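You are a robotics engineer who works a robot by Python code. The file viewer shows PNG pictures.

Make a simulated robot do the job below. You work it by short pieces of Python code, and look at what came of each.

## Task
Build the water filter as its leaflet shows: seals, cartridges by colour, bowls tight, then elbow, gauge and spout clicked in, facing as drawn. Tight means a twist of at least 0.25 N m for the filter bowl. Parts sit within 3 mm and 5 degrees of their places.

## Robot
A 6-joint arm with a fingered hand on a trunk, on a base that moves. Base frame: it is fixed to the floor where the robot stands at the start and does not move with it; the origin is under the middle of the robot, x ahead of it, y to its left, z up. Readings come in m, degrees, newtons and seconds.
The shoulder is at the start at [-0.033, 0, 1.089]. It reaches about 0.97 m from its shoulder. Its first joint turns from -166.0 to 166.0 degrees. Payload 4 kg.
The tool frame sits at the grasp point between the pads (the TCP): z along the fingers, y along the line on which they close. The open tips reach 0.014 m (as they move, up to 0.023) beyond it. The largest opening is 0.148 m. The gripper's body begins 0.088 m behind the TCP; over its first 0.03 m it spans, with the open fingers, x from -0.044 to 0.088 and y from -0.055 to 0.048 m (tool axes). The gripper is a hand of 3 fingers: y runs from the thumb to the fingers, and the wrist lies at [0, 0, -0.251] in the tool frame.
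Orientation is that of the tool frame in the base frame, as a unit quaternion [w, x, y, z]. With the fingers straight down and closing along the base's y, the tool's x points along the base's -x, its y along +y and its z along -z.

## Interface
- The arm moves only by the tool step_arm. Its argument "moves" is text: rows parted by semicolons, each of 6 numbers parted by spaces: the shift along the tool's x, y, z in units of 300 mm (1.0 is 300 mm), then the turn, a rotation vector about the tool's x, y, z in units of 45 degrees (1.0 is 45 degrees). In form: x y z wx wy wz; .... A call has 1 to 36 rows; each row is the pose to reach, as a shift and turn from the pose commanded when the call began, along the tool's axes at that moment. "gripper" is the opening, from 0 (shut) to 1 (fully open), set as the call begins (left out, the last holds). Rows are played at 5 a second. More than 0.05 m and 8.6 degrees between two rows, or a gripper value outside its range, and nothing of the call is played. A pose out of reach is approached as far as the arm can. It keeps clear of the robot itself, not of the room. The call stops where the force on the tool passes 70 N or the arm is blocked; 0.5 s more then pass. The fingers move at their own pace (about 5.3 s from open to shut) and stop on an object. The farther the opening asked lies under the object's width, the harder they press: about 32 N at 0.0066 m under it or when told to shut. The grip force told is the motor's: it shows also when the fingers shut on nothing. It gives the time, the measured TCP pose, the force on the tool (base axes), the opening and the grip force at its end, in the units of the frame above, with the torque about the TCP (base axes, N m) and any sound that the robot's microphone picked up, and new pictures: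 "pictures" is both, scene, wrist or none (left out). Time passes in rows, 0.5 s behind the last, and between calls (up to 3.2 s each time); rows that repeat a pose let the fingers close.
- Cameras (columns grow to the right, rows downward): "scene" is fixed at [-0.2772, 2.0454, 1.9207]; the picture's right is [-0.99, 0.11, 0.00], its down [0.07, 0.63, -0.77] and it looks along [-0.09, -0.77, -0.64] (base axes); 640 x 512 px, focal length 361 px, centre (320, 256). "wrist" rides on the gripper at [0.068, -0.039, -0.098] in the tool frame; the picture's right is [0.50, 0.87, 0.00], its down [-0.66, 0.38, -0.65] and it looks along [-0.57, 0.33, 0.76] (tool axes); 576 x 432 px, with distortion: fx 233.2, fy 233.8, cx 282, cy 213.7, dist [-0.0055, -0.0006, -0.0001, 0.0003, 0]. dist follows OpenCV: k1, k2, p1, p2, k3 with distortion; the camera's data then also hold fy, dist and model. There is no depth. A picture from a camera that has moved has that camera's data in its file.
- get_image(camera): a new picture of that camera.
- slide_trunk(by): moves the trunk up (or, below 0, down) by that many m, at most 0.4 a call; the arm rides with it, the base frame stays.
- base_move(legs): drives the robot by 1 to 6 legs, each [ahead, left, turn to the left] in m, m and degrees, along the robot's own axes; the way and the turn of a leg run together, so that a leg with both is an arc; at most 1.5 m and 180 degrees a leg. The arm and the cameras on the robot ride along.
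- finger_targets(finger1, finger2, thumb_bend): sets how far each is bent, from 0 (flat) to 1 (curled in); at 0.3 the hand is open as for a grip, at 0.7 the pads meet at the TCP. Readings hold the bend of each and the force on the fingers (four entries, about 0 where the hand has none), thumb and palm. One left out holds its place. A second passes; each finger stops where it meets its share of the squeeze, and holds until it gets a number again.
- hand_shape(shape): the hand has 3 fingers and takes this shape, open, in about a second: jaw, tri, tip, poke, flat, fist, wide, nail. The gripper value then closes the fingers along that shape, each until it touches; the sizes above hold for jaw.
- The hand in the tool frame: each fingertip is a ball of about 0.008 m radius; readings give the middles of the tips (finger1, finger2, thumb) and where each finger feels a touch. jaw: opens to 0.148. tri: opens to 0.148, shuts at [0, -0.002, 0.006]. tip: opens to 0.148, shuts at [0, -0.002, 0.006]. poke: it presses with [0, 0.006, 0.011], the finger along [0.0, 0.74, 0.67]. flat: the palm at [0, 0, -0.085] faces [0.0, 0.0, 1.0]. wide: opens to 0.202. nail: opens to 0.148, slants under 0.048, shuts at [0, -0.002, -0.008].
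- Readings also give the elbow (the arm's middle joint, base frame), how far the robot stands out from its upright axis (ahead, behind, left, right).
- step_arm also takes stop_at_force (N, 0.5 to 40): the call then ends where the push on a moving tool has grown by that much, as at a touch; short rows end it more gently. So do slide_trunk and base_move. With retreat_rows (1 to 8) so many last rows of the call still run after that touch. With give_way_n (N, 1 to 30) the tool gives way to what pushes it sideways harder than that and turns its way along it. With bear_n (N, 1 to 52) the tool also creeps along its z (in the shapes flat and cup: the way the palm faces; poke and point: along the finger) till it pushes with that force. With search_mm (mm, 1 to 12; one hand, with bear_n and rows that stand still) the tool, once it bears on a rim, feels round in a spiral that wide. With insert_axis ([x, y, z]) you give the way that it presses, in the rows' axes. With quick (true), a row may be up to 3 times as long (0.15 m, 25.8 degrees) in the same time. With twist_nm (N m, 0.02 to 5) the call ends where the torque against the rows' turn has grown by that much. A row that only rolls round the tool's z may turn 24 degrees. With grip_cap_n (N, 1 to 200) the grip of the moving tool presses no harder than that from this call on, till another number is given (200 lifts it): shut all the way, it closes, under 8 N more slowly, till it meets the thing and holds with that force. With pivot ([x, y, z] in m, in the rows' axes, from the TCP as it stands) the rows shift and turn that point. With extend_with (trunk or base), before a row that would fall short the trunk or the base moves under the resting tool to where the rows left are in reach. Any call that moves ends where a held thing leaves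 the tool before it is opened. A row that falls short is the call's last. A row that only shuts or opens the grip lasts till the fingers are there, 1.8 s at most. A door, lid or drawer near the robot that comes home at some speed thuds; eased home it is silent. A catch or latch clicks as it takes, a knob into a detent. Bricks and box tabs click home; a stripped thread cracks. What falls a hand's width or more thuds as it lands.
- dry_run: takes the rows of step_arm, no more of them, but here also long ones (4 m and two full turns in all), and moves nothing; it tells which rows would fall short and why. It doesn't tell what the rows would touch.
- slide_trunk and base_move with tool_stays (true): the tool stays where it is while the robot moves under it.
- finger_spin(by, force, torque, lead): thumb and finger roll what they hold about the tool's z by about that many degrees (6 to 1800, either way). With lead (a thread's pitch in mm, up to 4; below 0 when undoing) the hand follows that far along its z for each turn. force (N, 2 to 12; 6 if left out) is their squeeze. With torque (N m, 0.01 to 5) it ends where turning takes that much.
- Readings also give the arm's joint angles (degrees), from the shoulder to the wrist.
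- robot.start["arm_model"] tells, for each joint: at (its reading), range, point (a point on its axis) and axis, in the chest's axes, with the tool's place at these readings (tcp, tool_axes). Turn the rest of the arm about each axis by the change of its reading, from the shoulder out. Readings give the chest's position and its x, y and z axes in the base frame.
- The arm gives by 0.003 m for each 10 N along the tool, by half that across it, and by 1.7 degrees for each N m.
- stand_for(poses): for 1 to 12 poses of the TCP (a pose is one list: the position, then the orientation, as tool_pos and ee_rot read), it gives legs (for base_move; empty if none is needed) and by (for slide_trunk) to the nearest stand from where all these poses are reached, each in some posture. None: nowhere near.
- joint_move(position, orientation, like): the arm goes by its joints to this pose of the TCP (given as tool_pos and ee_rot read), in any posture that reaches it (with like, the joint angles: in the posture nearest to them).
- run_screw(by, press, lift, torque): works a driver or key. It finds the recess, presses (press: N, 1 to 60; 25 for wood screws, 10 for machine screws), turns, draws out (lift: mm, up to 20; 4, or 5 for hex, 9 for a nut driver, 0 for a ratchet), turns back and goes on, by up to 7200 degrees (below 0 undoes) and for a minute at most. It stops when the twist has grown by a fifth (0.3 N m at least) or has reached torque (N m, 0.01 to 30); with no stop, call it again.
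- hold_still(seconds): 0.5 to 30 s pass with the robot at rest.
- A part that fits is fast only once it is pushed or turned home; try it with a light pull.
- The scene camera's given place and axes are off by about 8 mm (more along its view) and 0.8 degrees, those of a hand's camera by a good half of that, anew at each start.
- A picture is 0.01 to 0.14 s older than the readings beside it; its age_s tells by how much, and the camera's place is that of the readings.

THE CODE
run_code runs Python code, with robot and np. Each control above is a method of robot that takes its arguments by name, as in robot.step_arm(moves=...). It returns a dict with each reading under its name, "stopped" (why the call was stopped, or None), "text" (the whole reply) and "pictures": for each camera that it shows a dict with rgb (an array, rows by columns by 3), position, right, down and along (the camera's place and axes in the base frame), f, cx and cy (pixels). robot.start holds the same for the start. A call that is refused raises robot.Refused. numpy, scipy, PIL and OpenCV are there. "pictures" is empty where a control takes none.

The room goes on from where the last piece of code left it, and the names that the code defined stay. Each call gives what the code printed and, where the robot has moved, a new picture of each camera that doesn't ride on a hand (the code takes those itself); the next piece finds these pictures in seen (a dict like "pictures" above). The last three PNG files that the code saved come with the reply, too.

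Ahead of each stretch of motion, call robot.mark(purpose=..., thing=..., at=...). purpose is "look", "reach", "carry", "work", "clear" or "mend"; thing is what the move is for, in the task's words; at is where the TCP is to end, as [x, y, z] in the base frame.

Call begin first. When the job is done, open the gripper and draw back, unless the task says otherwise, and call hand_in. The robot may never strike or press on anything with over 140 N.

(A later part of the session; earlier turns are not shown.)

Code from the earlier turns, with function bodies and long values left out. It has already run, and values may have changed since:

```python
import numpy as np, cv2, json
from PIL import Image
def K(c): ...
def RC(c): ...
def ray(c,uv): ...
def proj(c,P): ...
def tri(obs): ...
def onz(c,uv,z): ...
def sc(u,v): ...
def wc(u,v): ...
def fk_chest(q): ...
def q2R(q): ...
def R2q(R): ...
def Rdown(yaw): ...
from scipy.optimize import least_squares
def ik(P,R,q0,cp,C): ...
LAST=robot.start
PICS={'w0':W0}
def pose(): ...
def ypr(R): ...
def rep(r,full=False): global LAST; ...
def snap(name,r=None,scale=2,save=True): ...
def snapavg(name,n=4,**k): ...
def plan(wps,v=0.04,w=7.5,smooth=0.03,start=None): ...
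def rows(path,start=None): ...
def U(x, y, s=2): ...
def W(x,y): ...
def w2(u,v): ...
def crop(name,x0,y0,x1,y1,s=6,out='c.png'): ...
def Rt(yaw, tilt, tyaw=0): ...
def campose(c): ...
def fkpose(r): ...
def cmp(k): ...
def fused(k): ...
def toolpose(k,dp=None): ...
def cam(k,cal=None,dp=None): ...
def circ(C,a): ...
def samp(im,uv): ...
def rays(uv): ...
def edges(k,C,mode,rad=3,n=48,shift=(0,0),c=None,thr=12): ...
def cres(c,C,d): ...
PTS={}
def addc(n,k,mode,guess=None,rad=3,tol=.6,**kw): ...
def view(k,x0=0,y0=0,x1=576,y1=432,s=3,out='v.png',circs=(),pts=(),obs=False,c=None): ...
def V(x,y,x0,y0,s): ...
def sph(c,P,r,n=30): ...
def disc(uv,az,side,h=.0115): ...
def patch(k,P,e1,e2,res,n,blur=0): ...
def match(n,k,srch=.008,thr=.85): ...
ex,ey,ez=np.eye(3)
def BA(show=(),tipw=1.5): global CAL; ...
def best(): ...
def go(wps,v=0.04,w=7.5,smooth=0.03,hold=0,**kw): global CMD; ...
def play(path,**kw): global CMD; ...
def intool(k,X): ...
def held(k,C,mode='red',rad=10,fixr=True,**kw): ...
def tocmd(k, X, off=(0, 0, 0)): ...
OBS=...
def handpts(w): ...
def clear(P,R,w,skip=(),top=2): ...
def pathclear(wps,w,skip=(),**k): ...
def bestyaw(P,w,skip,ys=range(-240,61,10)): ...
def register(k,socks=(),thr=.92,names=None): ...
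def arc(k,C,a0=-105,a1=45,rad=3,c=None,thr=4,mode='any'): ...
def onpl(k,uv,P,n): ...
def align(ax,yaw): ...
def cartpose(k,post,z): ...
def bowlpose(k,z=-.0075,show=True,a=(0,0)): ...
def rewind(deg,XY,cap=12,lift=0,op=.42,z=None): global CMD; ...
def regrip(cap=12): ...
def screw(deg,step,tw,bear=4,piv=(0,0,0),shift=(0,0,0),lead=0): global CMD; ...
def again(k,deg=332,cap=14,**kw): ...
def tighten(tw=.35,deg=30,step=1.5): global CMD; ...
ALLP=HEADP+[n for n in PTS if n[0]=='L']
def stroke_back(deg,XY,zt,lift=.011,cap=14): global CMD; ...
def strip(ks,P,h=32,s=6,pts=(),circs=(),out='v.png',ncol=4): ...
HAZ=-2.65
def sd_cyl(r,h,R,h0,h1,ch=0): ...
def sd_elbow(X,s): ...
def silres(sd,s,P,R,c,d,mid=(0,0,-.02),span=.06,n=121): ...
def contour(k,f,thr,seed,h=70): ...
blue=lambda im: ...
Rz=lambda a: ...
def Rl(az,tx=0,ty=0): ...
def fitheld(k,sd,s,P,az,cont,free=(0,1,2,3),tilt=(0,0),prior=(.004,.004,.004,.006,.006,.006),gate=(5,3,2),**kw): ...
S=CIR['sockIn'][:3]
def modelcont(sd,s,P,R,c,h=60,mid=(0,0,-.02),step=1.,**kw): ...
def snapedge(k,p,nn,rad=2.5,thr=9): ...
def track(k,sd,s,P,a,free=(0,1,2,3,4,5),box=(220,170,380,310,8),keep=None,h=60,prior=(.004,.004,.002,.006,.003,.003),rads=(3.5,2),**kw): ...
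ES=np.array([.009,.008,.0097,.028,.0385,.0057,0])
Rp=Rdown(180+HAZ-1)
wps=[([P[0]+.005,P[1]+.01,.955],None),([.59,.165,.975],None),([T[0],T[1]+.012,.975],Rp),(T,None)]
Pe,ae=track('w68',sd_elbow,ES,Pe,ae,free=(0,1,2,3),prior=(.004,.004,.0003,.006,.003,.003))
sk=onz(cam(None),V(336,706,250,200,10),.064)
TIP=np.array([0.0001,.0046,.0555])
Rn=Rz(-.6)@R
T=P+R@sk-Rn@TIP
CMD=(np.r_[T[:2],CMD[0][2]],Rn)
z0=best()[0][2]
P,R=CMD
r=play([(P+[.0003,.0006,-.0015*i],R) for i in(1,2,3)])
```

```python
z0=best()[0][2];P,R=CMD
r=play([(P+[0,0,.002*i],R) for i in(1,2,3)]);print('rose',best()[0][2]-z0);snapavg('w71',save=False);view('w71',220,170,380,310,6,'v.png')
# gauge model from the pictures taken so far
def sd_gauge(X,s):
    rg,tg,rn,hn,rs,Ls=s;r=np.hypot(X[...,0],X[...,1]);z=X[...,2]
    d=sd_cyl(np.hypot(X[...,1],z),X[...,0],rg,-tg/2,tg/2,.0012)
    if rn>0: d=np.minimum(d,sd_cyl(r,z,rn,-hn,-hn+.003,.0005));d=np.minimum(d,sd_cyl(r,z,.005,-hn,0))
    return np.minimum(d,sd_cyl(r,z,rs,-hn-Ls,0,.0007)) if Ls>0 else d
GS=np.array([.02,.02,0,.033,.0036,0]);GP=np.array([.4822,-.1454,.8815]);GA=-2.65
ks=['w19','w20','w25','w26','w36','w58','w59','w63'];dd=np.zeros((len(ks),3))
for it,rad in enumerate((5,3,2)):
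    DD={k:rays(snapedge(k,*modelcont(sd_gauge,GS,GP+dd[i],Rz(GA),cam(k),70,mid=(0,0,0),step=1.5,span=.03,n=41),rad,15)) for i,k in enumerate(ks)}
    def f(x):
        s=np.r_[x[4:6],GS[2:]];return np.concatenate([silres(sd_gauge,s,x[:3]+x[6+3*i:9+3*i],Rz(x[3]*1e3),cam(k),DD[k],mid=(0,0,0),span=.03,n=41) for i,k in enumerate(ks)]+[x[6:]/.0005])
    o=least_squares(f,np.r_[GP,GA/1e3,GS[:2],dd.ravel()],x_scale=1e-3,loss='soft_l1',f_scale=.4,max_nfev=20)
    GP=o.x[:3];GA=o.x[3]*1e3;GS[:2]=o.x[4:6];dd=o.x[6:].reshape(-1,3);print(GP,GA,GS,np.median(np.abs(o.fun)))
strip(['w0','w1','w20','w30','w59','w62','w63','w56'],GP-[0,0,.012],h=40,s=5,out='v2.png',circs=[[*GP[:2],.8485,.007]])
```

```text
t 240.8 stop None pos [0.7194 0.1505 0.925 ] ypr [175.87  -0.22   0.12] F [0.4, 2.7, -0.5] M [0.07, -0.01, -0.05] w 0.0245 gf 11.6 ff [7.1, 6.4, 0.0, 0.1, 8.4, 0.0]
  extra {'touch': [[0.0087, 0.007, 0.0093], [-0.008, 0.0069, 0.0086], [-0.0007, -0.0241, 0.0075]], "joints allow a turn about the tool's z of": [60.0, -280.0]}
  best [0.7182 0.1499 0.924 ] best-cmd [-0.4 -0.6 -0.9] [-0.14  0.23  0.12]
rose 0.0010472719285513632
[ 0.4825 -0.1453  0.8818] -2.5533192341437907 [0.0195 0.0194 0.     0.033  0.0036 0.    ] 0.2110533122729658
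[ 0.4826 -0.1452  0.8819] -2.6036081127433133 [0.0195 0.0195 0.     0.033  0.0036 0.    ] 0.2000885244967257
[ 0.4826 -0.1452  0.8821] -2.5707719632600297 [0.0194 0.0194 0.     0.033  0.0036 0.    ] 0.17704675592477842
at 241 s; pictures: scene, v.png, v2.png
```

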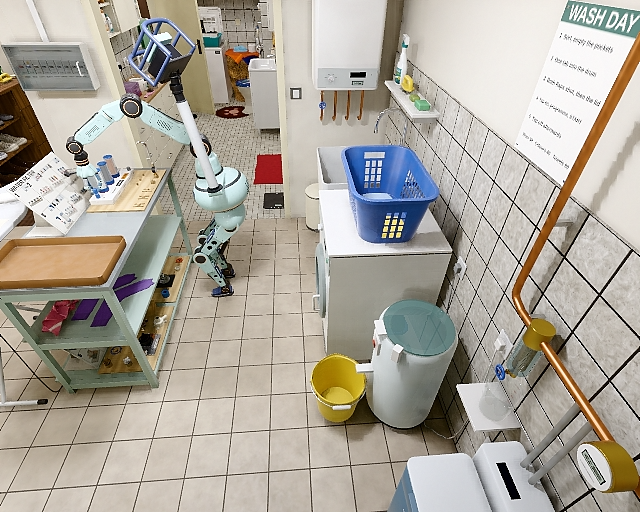

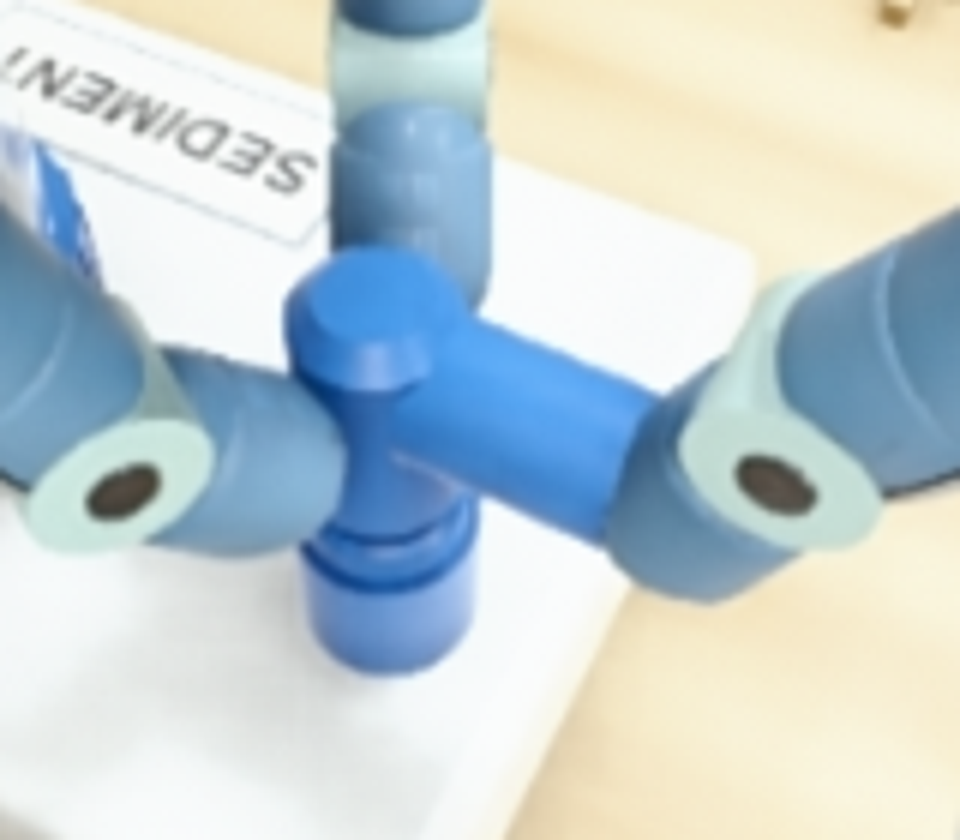

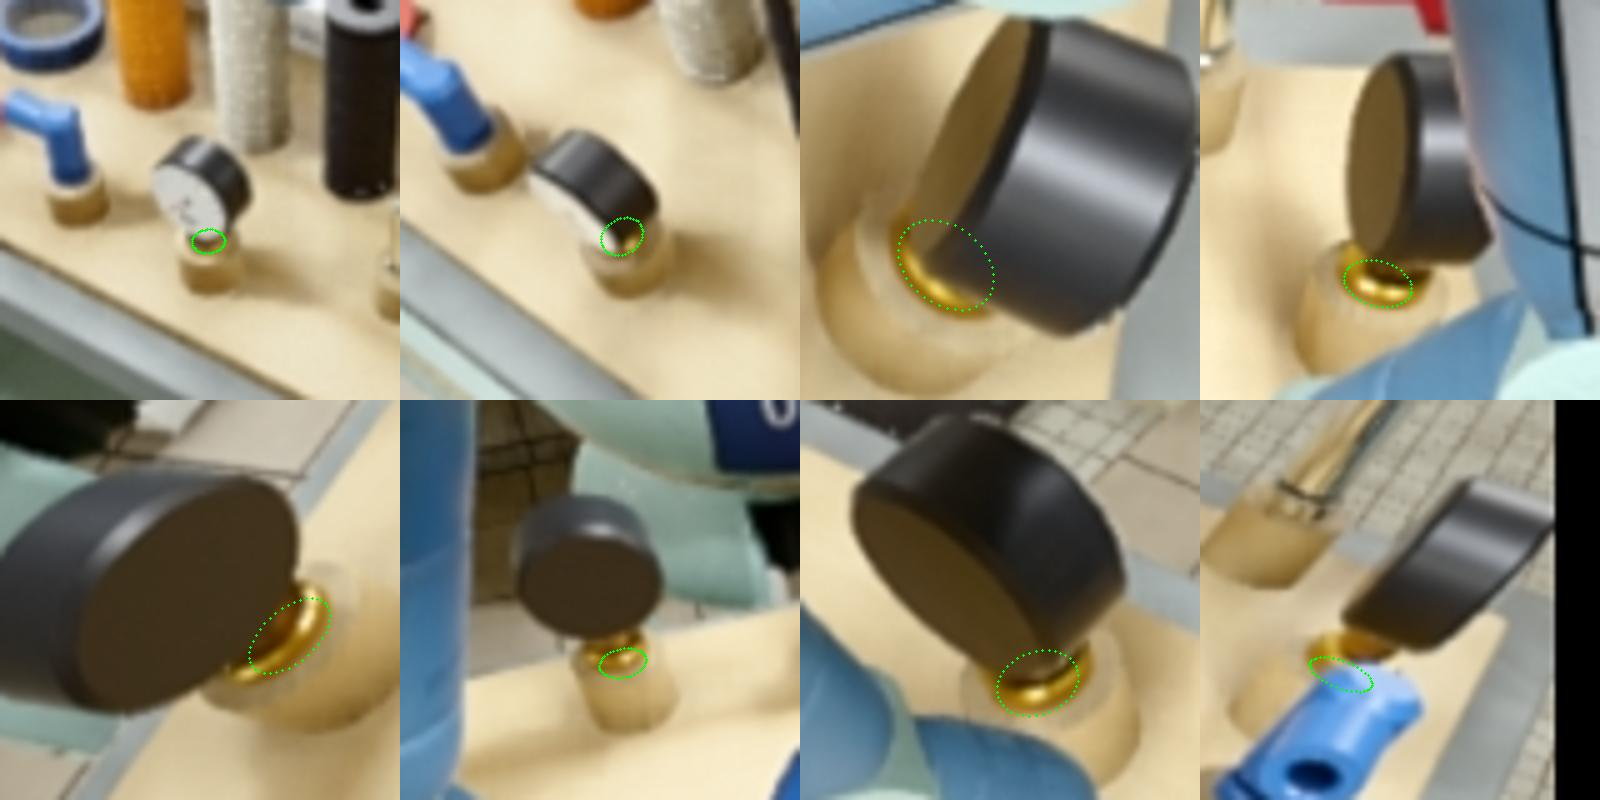

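```python
z0=best()[0][2];P,R=CMD
r=play([(P+[0,0.0004,.001*i],R) for i in(1,2)]);print('rose',best()[0][2]-z0);snapavg('w72',save=False);view('w72',220,170,380,310,5,'v.png')
Lp=np.array([PTS[n] for n in PTS if n[0]=='L']);L0=Lp.mean(0);nL=np.linalg.svd(Lp-L0)[2][2];nL*=np.sign(nL[2]);e1=np.cross(ez,nL);e1/=np.linalg.norm(e1);e2=-np.cross(nL,e1)
ims=[]
for k,uv,h in[('w56',(88,255),.022),('w46',(64,322),.022),('w68',(388,822),.011),('w9',(135,500),.011),('w12',(388*2/3,778*2/3),.011),('w51',(762,783),.011)]:
    P_=onpl(k,U(*uv),L0,nL);g=np.linspace(-h,h,450);X=P_+g[None,:,None]*e1+g[:,None,None]*e2
    m=proj(cam(k),X.reshape(-1,3)).reshape(450,450,2).astype(np.float32);ims.append(cv2.remap(PICS[k]['rgb'],m[...,0],m[...,1],cv2.INTER_CUBIC))
Image.fromarray(np.vstack([np.hstack(ims[:3]),np.hstack(ims[3:])])).save('v2.png')
```

```text
t 241.3 stop None pos [0.7195 0.1507 0.9255] ypr [175.87  -0.22   0.35] F [-1.1, 0.5, -6.6] M [0.02, -0.02, 0.0] w 0.0248 gf 9.9 ff [6.4, 6.1, 0.0, 0.1, 6.5, 0.1]
  extra {'touch': [[0.0085, 0.0073, 0.0087], [-0.0082, 0.0077, 0.0094], [0.0002, -0.0246, 0.0067]], "joints allow a turn about the tool's z of": [60.0, -280.0]}
  best [0.7185 0.1503 0.9248] best-cmd [-0.  -0.5 -2.1] [-0.29  0.23  0.13]
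rose 0.0008456038234905261
at 241 s; pictures: scene, v.png, v2.png
```

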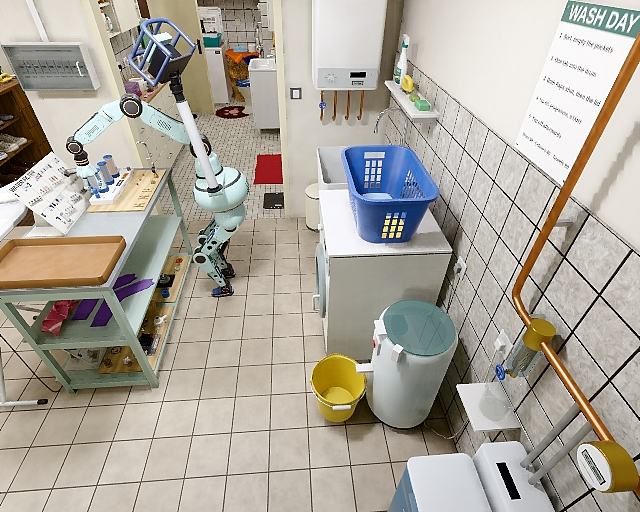

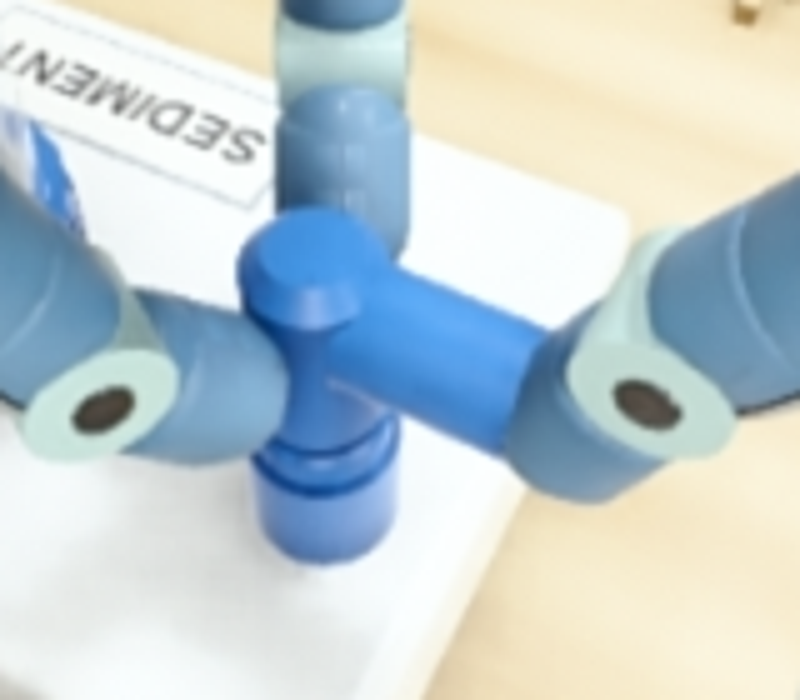

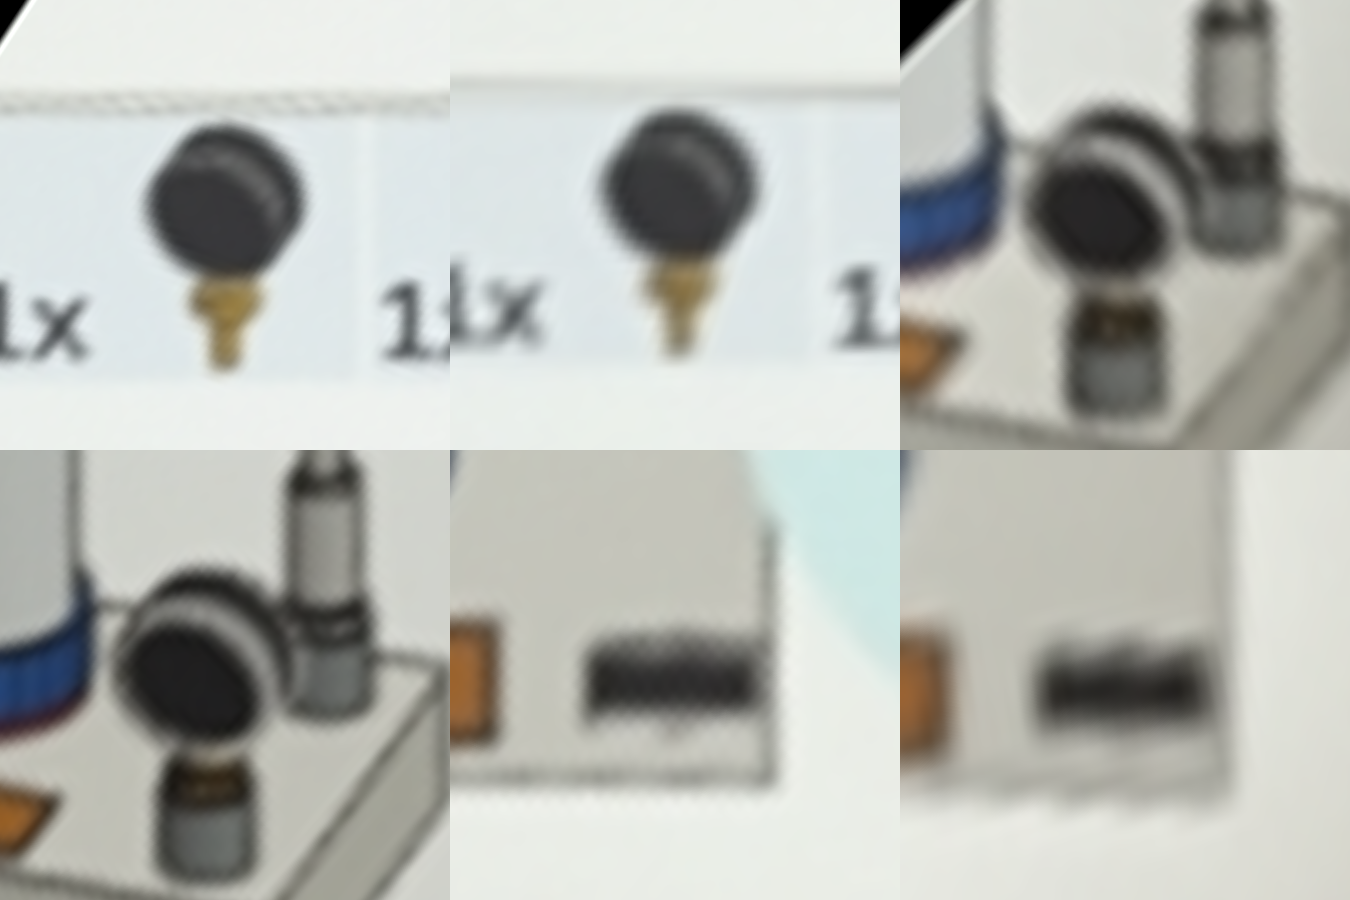

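```python
robot.mark(purpose='clear',thing='elbow',at=list(CMD[0]+[0,0,.04]))
r=robot.finger_targets(finger1=.58,finger2=.58,thumb_bend=.53);rep(r);print(r['fingertips']);snapavg('w73',save=False)
assert max(r['finger forces'])<.6
CMD=best();ES0=ES.copy();ES0[6]=0
Pe,ae=track('w73',sd_elbow,ES0,[0,.004,0.001],(-91.5,0,0),free=(0,1,2,3));P,R=toolpose('w73');a=R@Rl(*ae)[:,0];print('elbow top',P+R@Pe,'az',np.degrees(np.arctan2(a[1],a[0])))
OBS['elbow']=(.72,.1473,.011,.866,.925);OBS['elbow_m']=(.721,.167,.009,.905,.923)
Rg=Rdown(-30+HAZ);G=GP+Rz(HAZ)@[-.0056,0,.0058];P=CMD[0]
wps=[([P[0],P[1]+.002,.962],None),([.64,.165,.985],Rdown(-160)),([.55,.06,.99],Rdown(-110)),(G+[0,.015,.06],Rdown(-38)),(G+[0,0,.04],Rg)]
print(pathclear(wps,.05,('elbow','elbow_m')),clear(G,Rg,.05,('gauge',),3))
robot.mark(purpose='reach',thing='gauge',at=list(G))
go(wps[:1],v=.02);go(wps[1:],w=8.2,smooth=.03,gripper=.34);snapavg('w74',scale=3);print(LAST['shape'],LAST['fingertips'])
```

```text
t 242.4 stop None pos [0.7205 0.1502 0.9279] ypr [175.99  -0.11   0.23] F [-0.4, -0.8, 0.1] M [-0.04, -0.02, 0.0] w 0.0472 gf 0.0 ff [0.0, 0.0, 0.0, 0.1, 0.0, 0.1]
  extra {'mean force': [-0.12, -0.19, -1.88]}
[[0.0276, 0.0162, 0.0064], [-0.0265, 0.0165, 0.0058], [-0.0006, -0.04, 0.0059]]
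fit P [-0.0012  0.005   0.0058] az,tilt [-92.7   0.    0. ] 110 0.19
fit P [-0.001   0.005   0.0058] az,tilt [-93.3   0.    0. ] 123 0.2
elbow top [0.7175 0.1455 0.9208] az 89.18117548628189
(10.3, 'gauge') [(33.4, 'spout'), (34.3, 'spout0'), (36.0, 'spout1')]
t 243.5 stop None pos [0.7186 0.1527 0.9627] ypr [175.99  -0.11   0.23] F [-0.1, -0.3, -0.2] M [0.0, 0.0, -0.05] w 0.0469 gf 0.1 ff [0.0, 0.0, 0.0, 0.0, 0.0, 0.0]
  extra {"joints allow a turn about the tool's z of": [60.0, -280.0]}
  best [0.7175 0.1525 0.9624] best-cmd [-1.3  0.4  0.4] [ 0.03 -0.05 -0.02]
t 248.0 stop None pos [ 0.4781 -0.1417  0.925 ] ypr [-32.88   0.49   0.45] F [0.0, -0.1, -0.1] M [-0.05, 0.01, 0.02] w 0.0487 gf 0.0 ff [0.1, 0.0, 0.0, 0.1, 0.0, 0.1]
  extra {"joints allow a turn about the tool's z of": [260.0, -80.0]}
  best [ 0.4767 -0.143   0.9245] best-cmd [-0.3  2.  -3.4] [ 0.61  0.07 -0.23]
jaw [[0.0287, 0.0173, 0.006], [-0.0288, 0.0162, 0.0062], [0.0003, -0.0327, 0.0058]]
at 248 s; pictures: scene, v_w73.png, w74.png
```

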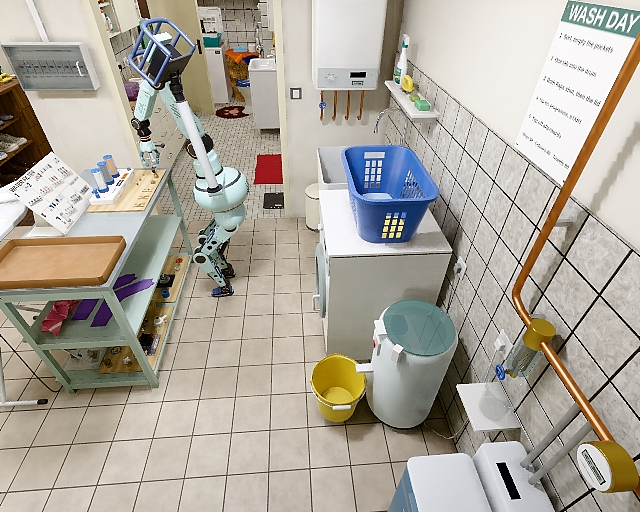

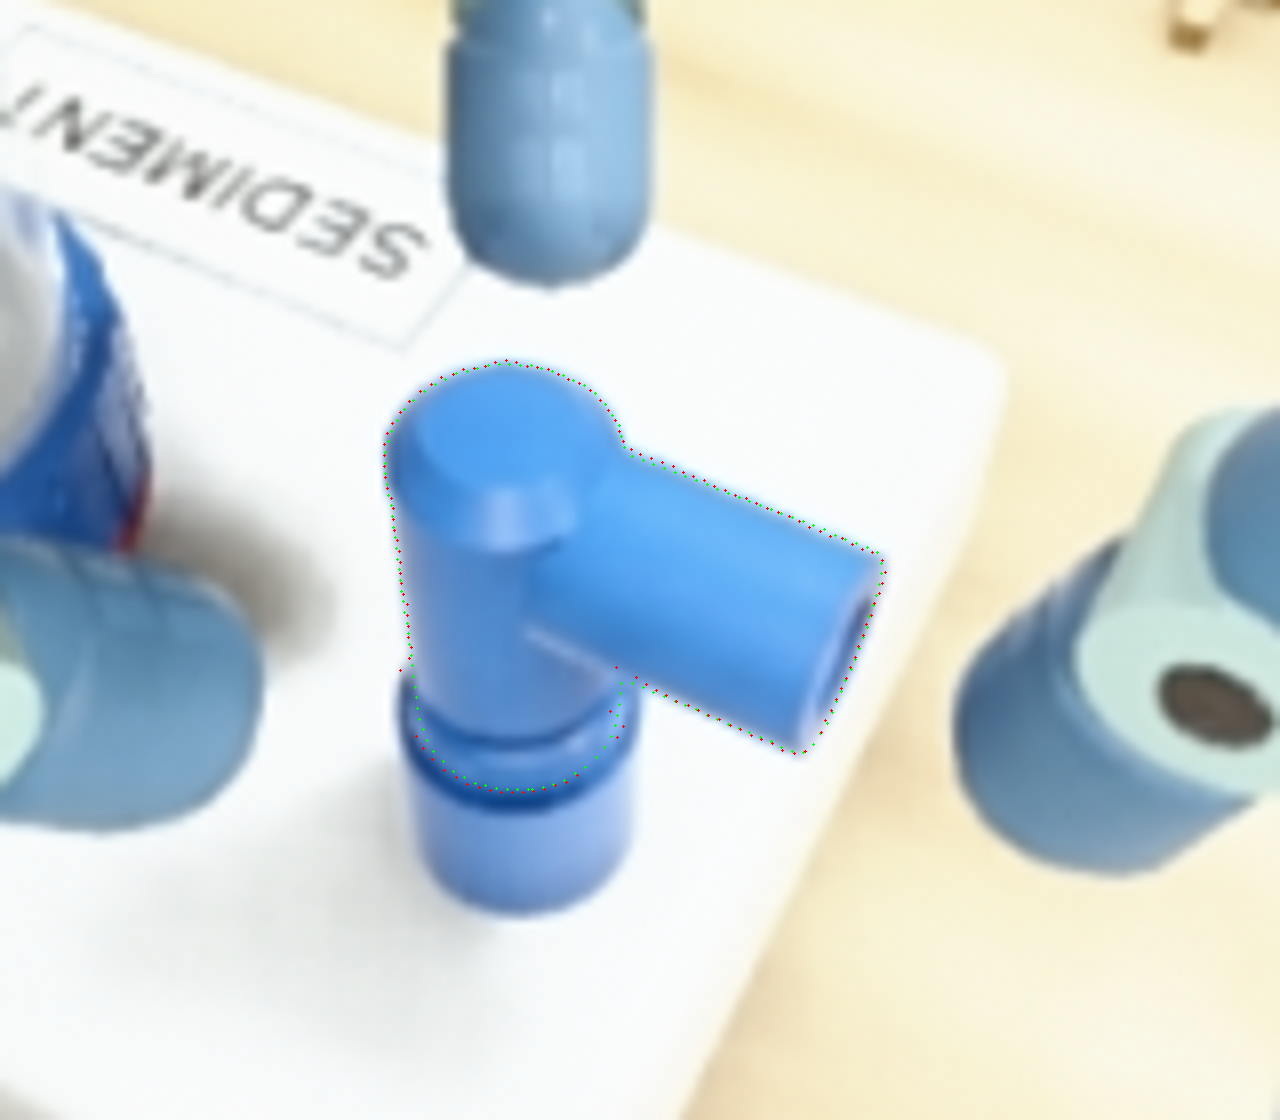

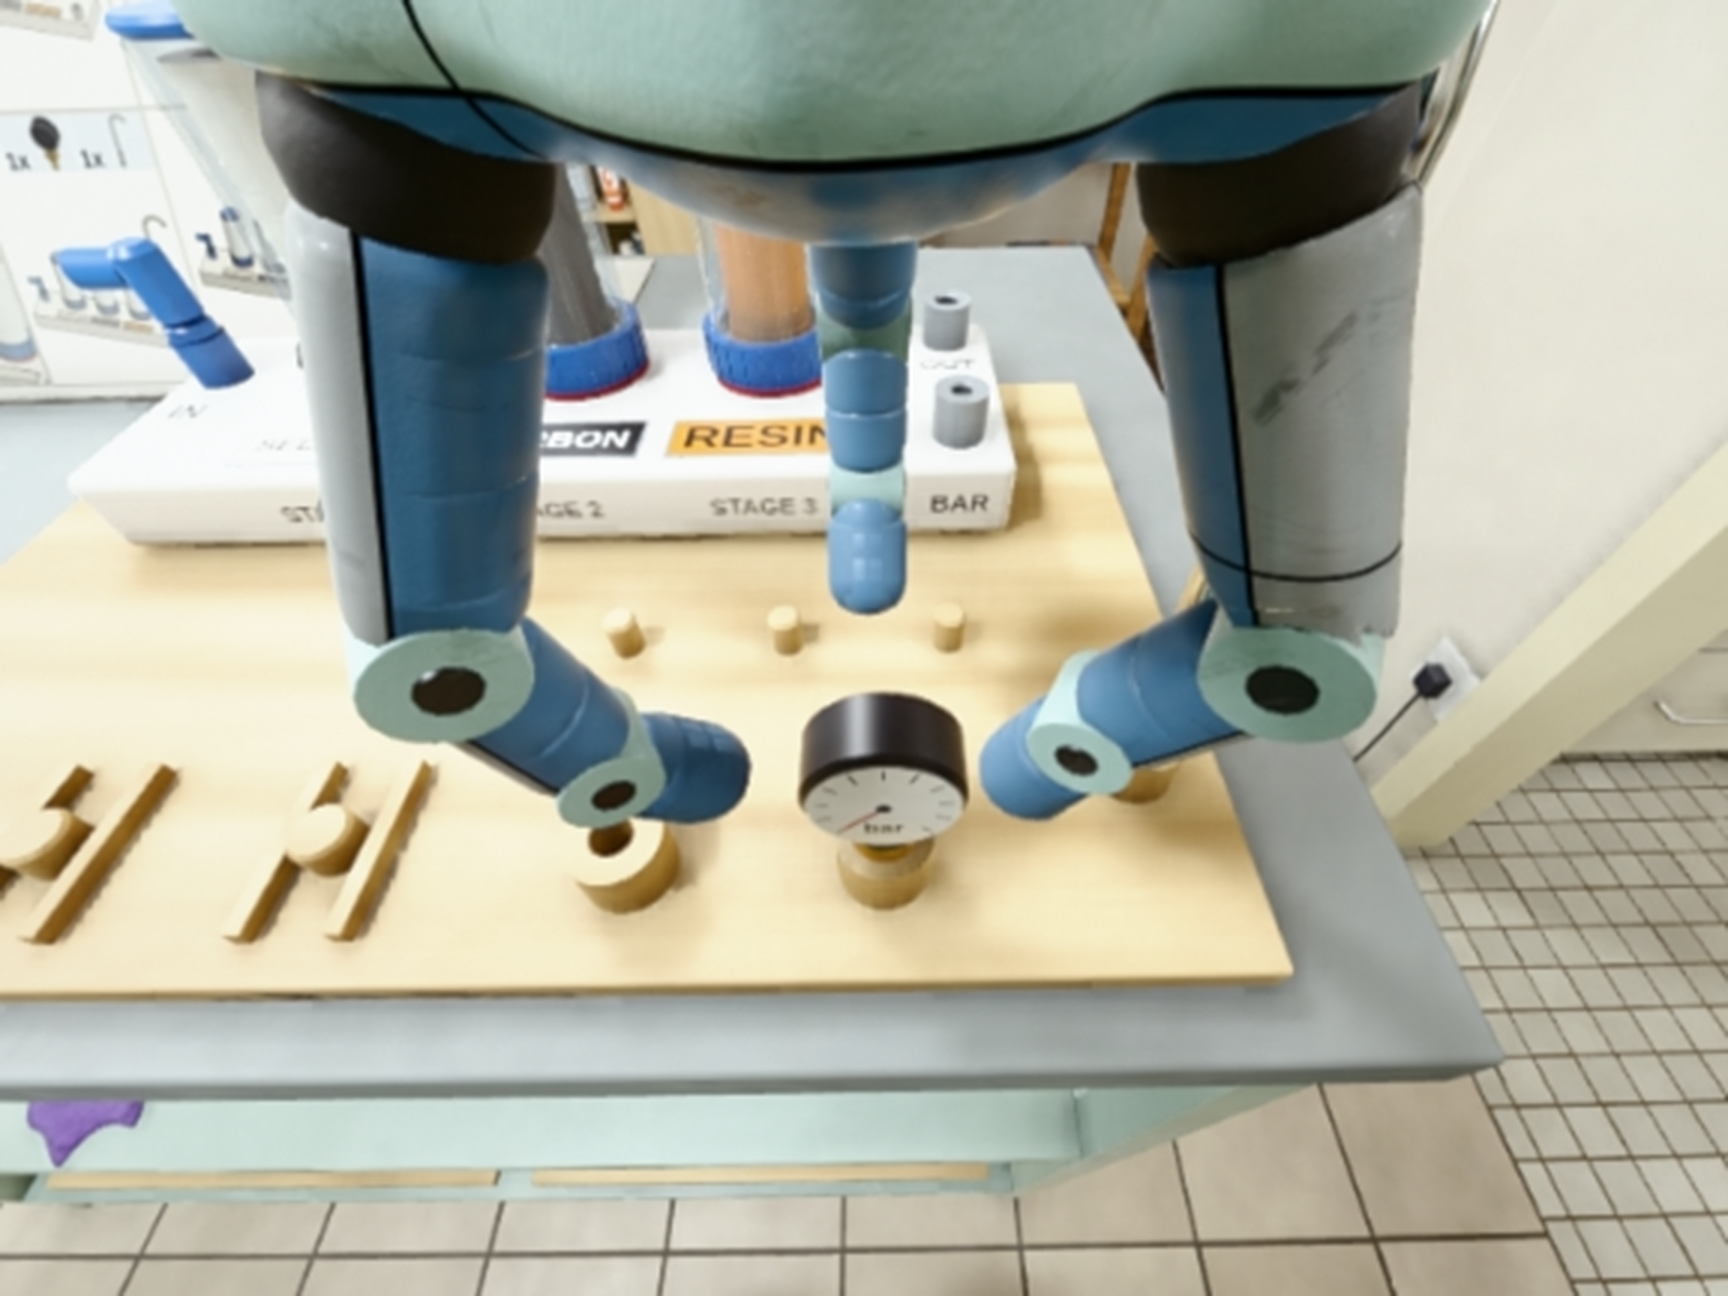

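```python
register('w74',('sockOut','sockBar'),thr=.9);print(intool('w74',GP))
KW=dict(mid=(0,0,0),span=.03,n=41)
Pg,ag=track('w74',sd_gauge,GS,intool('w74',GP),(150,0,0),free=(0,1,3),box=(230,200,360,320,7),**KW)
P,R=toolpose('w74');Gw=P+R@Pg;print(Gw,GP)
CMD=(P,R);G=(Gw+GP)/2+Rz(HAZ)@[-.0056,0,.0058]
go([(G+[0,0,.027],Rg),(G,None)],v=.012,smooth=.002);snapavg('w75',save=False)
Pg,ag=track('w75',sd_gauge,GS,intool('w75',GP),(150,0,0),free=(0,1,3),**KW);print(intool('w75',GP))
```

```text
{'H5': 0.95, 'H6': 0.96, 'H7': 0.91, 'H10': 0.95}
sockOut w74 48 [ 0.7255 -0.1884  0.8858  0.0044] rms 0.21 med 99.5
sockBar w74 48 [ 0.6452 -0.1853  0.8858  0.0036] rms 0.20 med 101.0
w74 dp [ 1.2 -0.2  0.2] [ 0.01  0.01 -0.01] res [-0.1 -0.  -0.5  0.1 -0.3  0.   0.2  0. ]
[-0.0057  0.      0.0427]
fit P [-0.0046 -0.0008  0.0427] az,tilt [150.4   0.    0. ] 119 0.12
fit P [-0.0046 -0.0008  0.0427] az,tilt [150.4   0.    0. ] 119 0.11
[ 0.4812 -0.1453  0.8821] [ 0.4826 -0.1452  0.8821]
t 249.3 stop None pos [ 0.4766 -0.1443  0.8889] ypr [-32.88  -0.25  -0.05] F [0.4, 0.1, -0.2] M [0.02, -0.01, -0.01] w 0.0487 gf 0.1 ff [0.0, 0.1, 0.0, 0.0, 0.0, 0.0]
  extra {"joints allow a turn about the tool's z of": [260.0, -80.0]}
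  best [ 0.4751 -0.1456  0.8884] best-cmd [-1.2 -0.6  0.6] [-0.21 -0.17 -0.2 ]
fit P [-0.004   0.0022  0.0062] az,tilt [149.6   0.    0. ] 84 0.18
fit P [-0.0036  0.002   0.0062] az,tilt [149.8   0.    0. ] 141 0.15
[-0.0061  0.0042  0.0062]
at 249 s; pictures: scene, v_w74.png, v_w75.png
```

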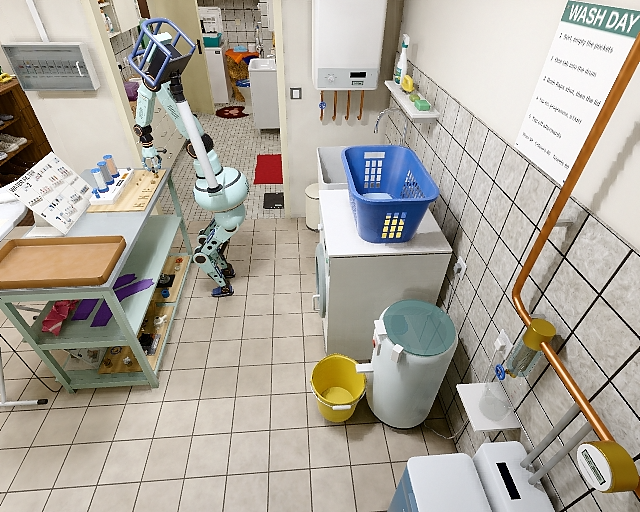

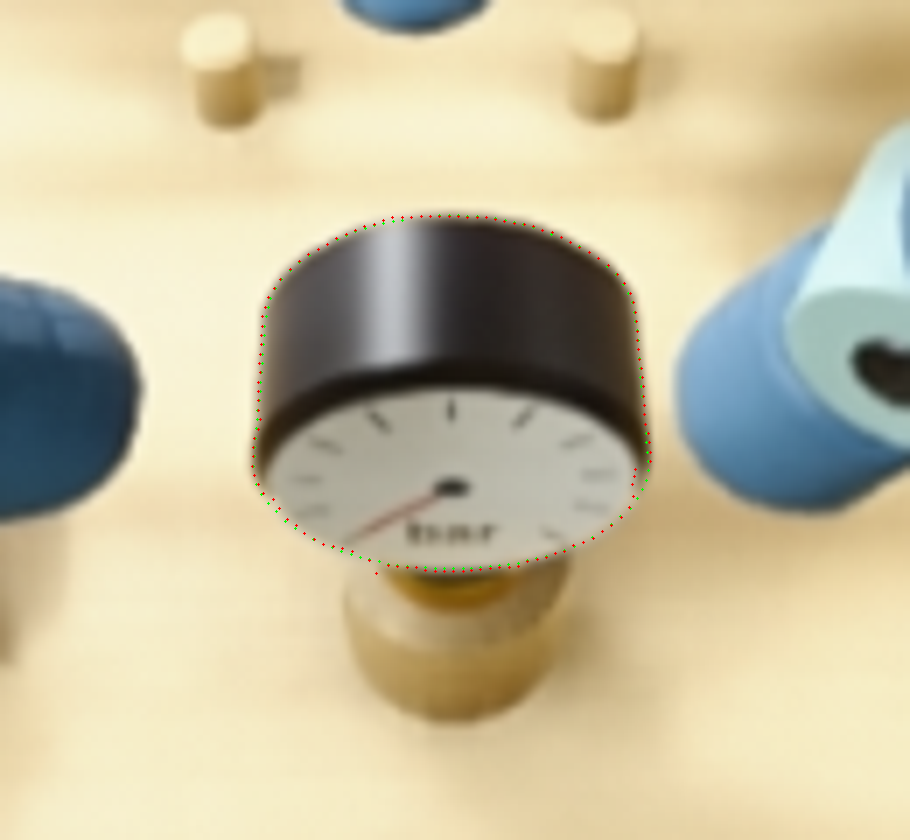

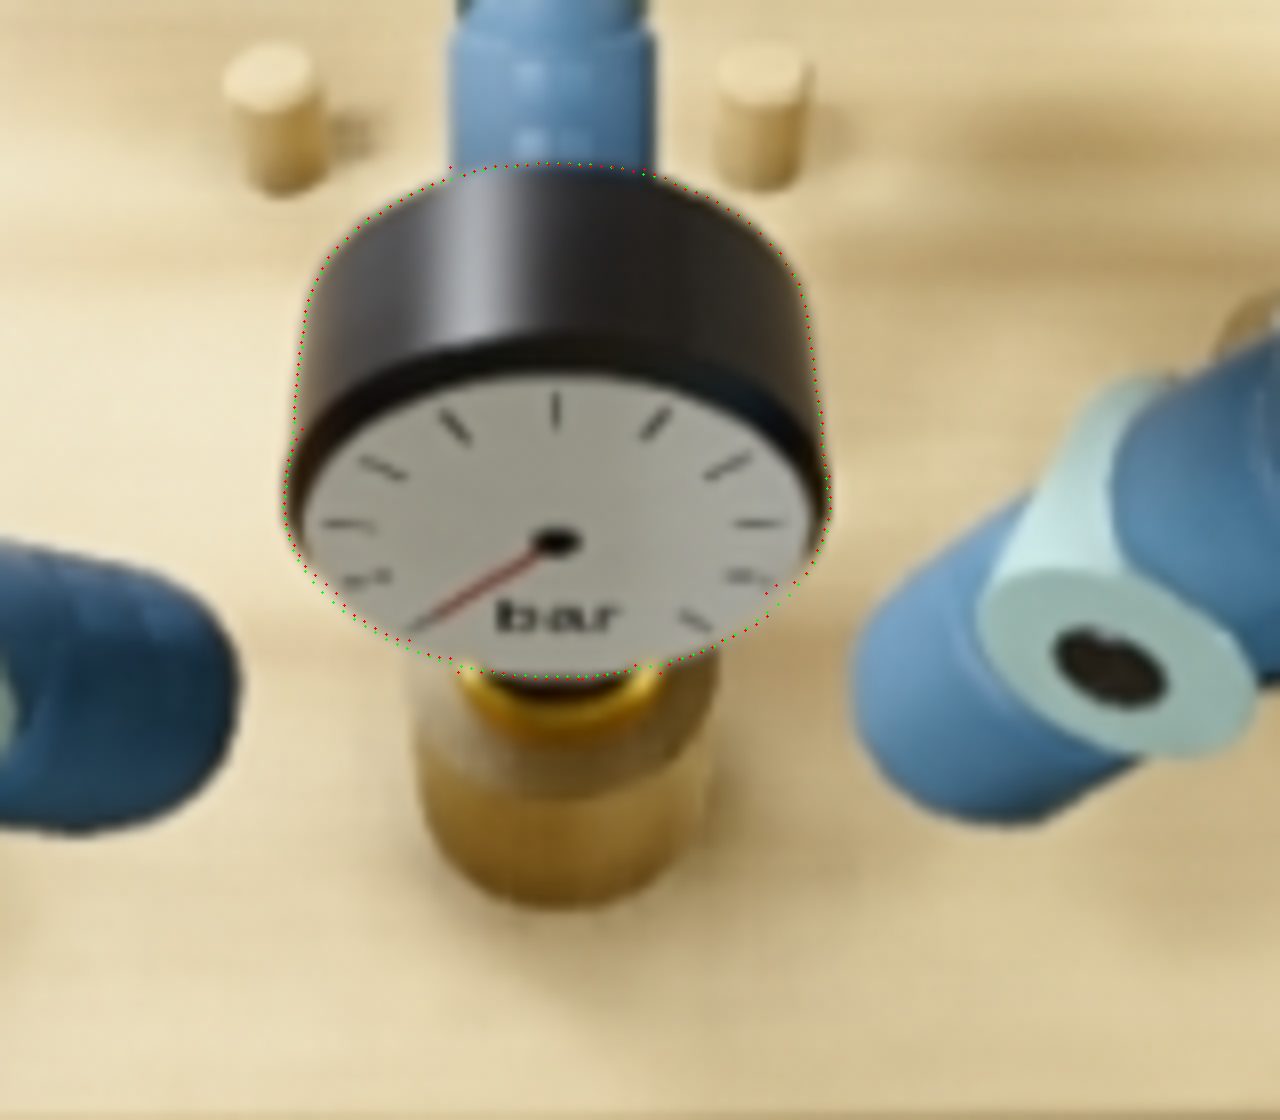

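```python
import inspect
print(CMD, best())
print(OBS.keys()); print(KW, GS)
```

```text
(array([ 0.4763, -0.145 ,  0.8879]), array([[-0.842 ,  0.5395,  0.    ],
       [ 0.5395,  0.842 ,  0.    ],
       [ 0.    ,  0.    , -1.    ]])) (array([ 0.4751, -0.1456,  0.8884]), array([[-0.8401,  0.5424,  0.0029],
       [ 0.5424,  0.8401, -0.0037],
       [-0.0044, -0.0015, -1.    ]]))
dict_keys(['gauge', 'sockIn', 'sockOut', 'sockBar', 'bossL', 'postL', 'bossM', 'postM', 'bossR', 'postR', 'spout', 'spout_c', 'spout0', 'spout1', 'spout2', 'spout3', 'spout4', 'spout5', 'spout6', 'bowlM', 'bowlL', 'bowlR', 'elbow', 'elbow_m'])
{'mid': (0, 0, 0), 'span': 0.03, 'n': 41} [0.0194 0.0194 0.     0.033  0.0036 0.    ]
at 249 s; pictures: none, as the robot has not moved
```

```python
robot.mark(purpose='reach',thing='gauge',at=list(CMD[0]))
r=play([CMD]*3,gripper=0.1,grip_cap_n=20)
print(r['text'])
snapavg('w76',scale=2,save=True)
```

```text
t 251.0 stop None pos [ 0.4762 -0.1443  0.8892] ypr [-32.77  -0.28  -0.16] F [-1.2, 0.1, 0.2] M [0.02, -0.05, 0.0] w 0.0229 gf 14.0 ff [10.8, 19.7, 0.0, 0.0, 10.3, 0.1]
  extra {'mean force': [-0.23, -0.3, 0.36], 'touch': [[0.0053, 0.0026, 0.0043], [-0.0148, 0.0097, 0.0057], [-0.0041, -0.0105, 0.0046]], "joints allow a turn about the tool's z of": [260.0, -80.0]}
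  best [ 0.4749 -0.1454  0.8888] best-cmd [-1.4 -0.4  0.9] [-0.27 -0.21 -0.14]
t: 251.0
tool_pos: [0.4762, -0.1443, 0.8892]
ee_rot: [0.002, 0.282, 0.959, -0.002]
wrist_force: [-1.2, 0.1, 0.2]
mean force: [-0.23, -0.3, 0.36]
moment: [0.02, -0.05, 0.0]
grip_width: 0.0229
gripper_force: 14.0
shape: jaw
bend: [0.71, 0.62, 0.65]
finger forces: [10.8, 19.7, 0.0, 0.0, 10.3, 0.1]
fingertips: [[0.0105, 0.0011, 0.0003], [-0.0191, 0.0107, 0.0062], [0.0008, -0.0143, 0.0032]]
touch: [[0.0053, 0.0026, 0.0043], [-0.0148, 0.0097, 0.0057], [-0.0041, -0.0105, 0.0046]]
joint angles: [24.6, 11.4, 0.0, 132.2, 7.9, 27.9, -88.4]
elbow: [0.3026, -0.0462, 1.4258]
joints allow a turn about the tool's z of: [260.0, -80.0]
trunk travel left (down, up): [-0.241, 0.076]
robot x, y, heading: [0.1823, -0.0003, 0.4]
stands out: [0.359, 0.297, 0.357, 0.26]
chest position: [0.1157, -0.001, 1.0932]
chest axes: [[0.9871, 0.0015, -0.1601], [-0.0015, 1.0, 0.0], [0.1601, 0.0003, 0.9871]]
at 251 s; pictures: scene, w76.png
```

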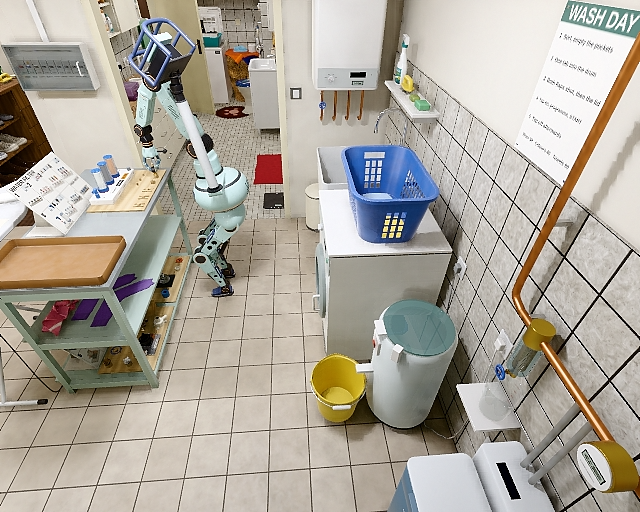

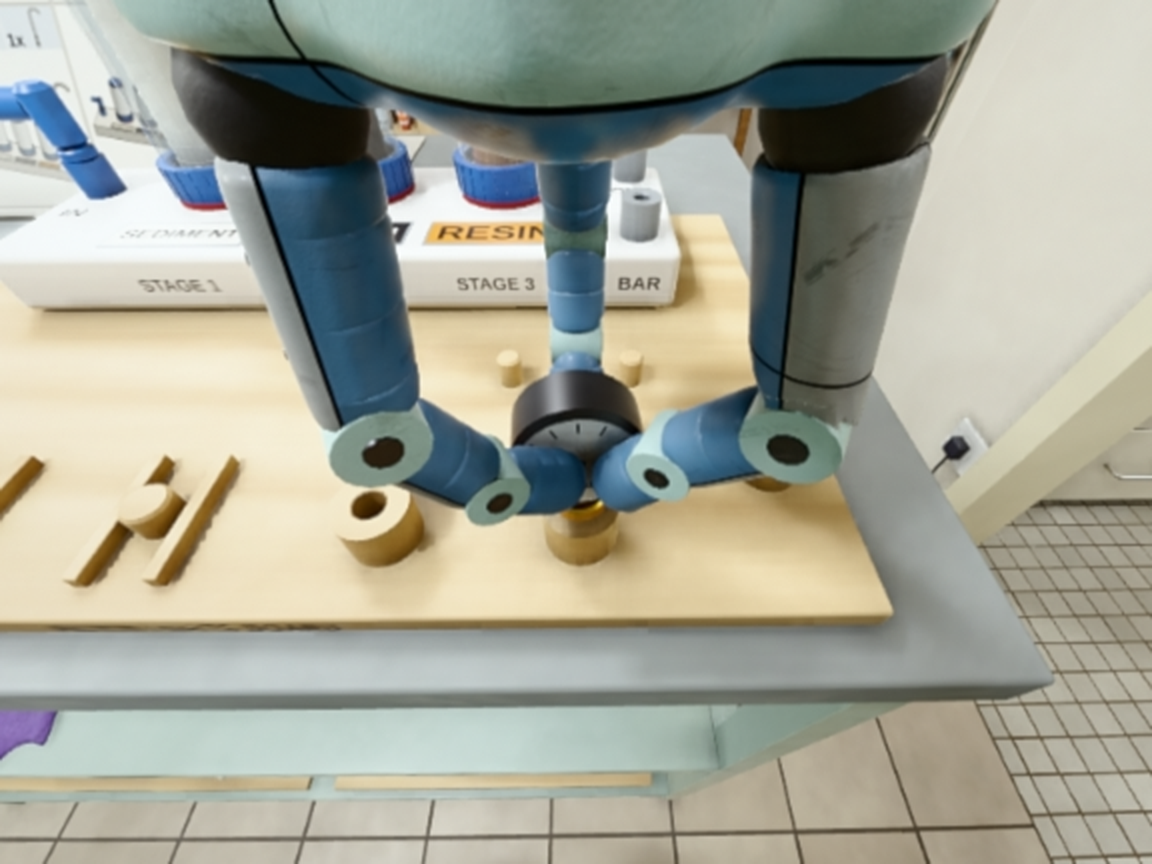

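```python
view('w76',220,160,360,300,7,'v.png')
view('w75',220,160,360,300,7,'v2.png')
register('w76',('sockBar',),names=ALLP)
print(intool('w76',GP), ypr(toolpose('w76')[1]))
```

```text
{'H6': 0.96, 'H10': 0.94, 'L11': 0.99}
sockBar w76 48 [ 0.645  -0.1859  0.8858  0.0037] rms 0.22 med 86.5
w76 dp [1.2 0.5 0.3] [-0.01  0.01 -0.01] res [-0.6  0.   0.3  0.1 -0.3 -0.2]
[-0.0057  0.0031  0.0068] [-32.8043  -0.299   -0.1609]
at 251 s; pictures: v.png, v2.png
```

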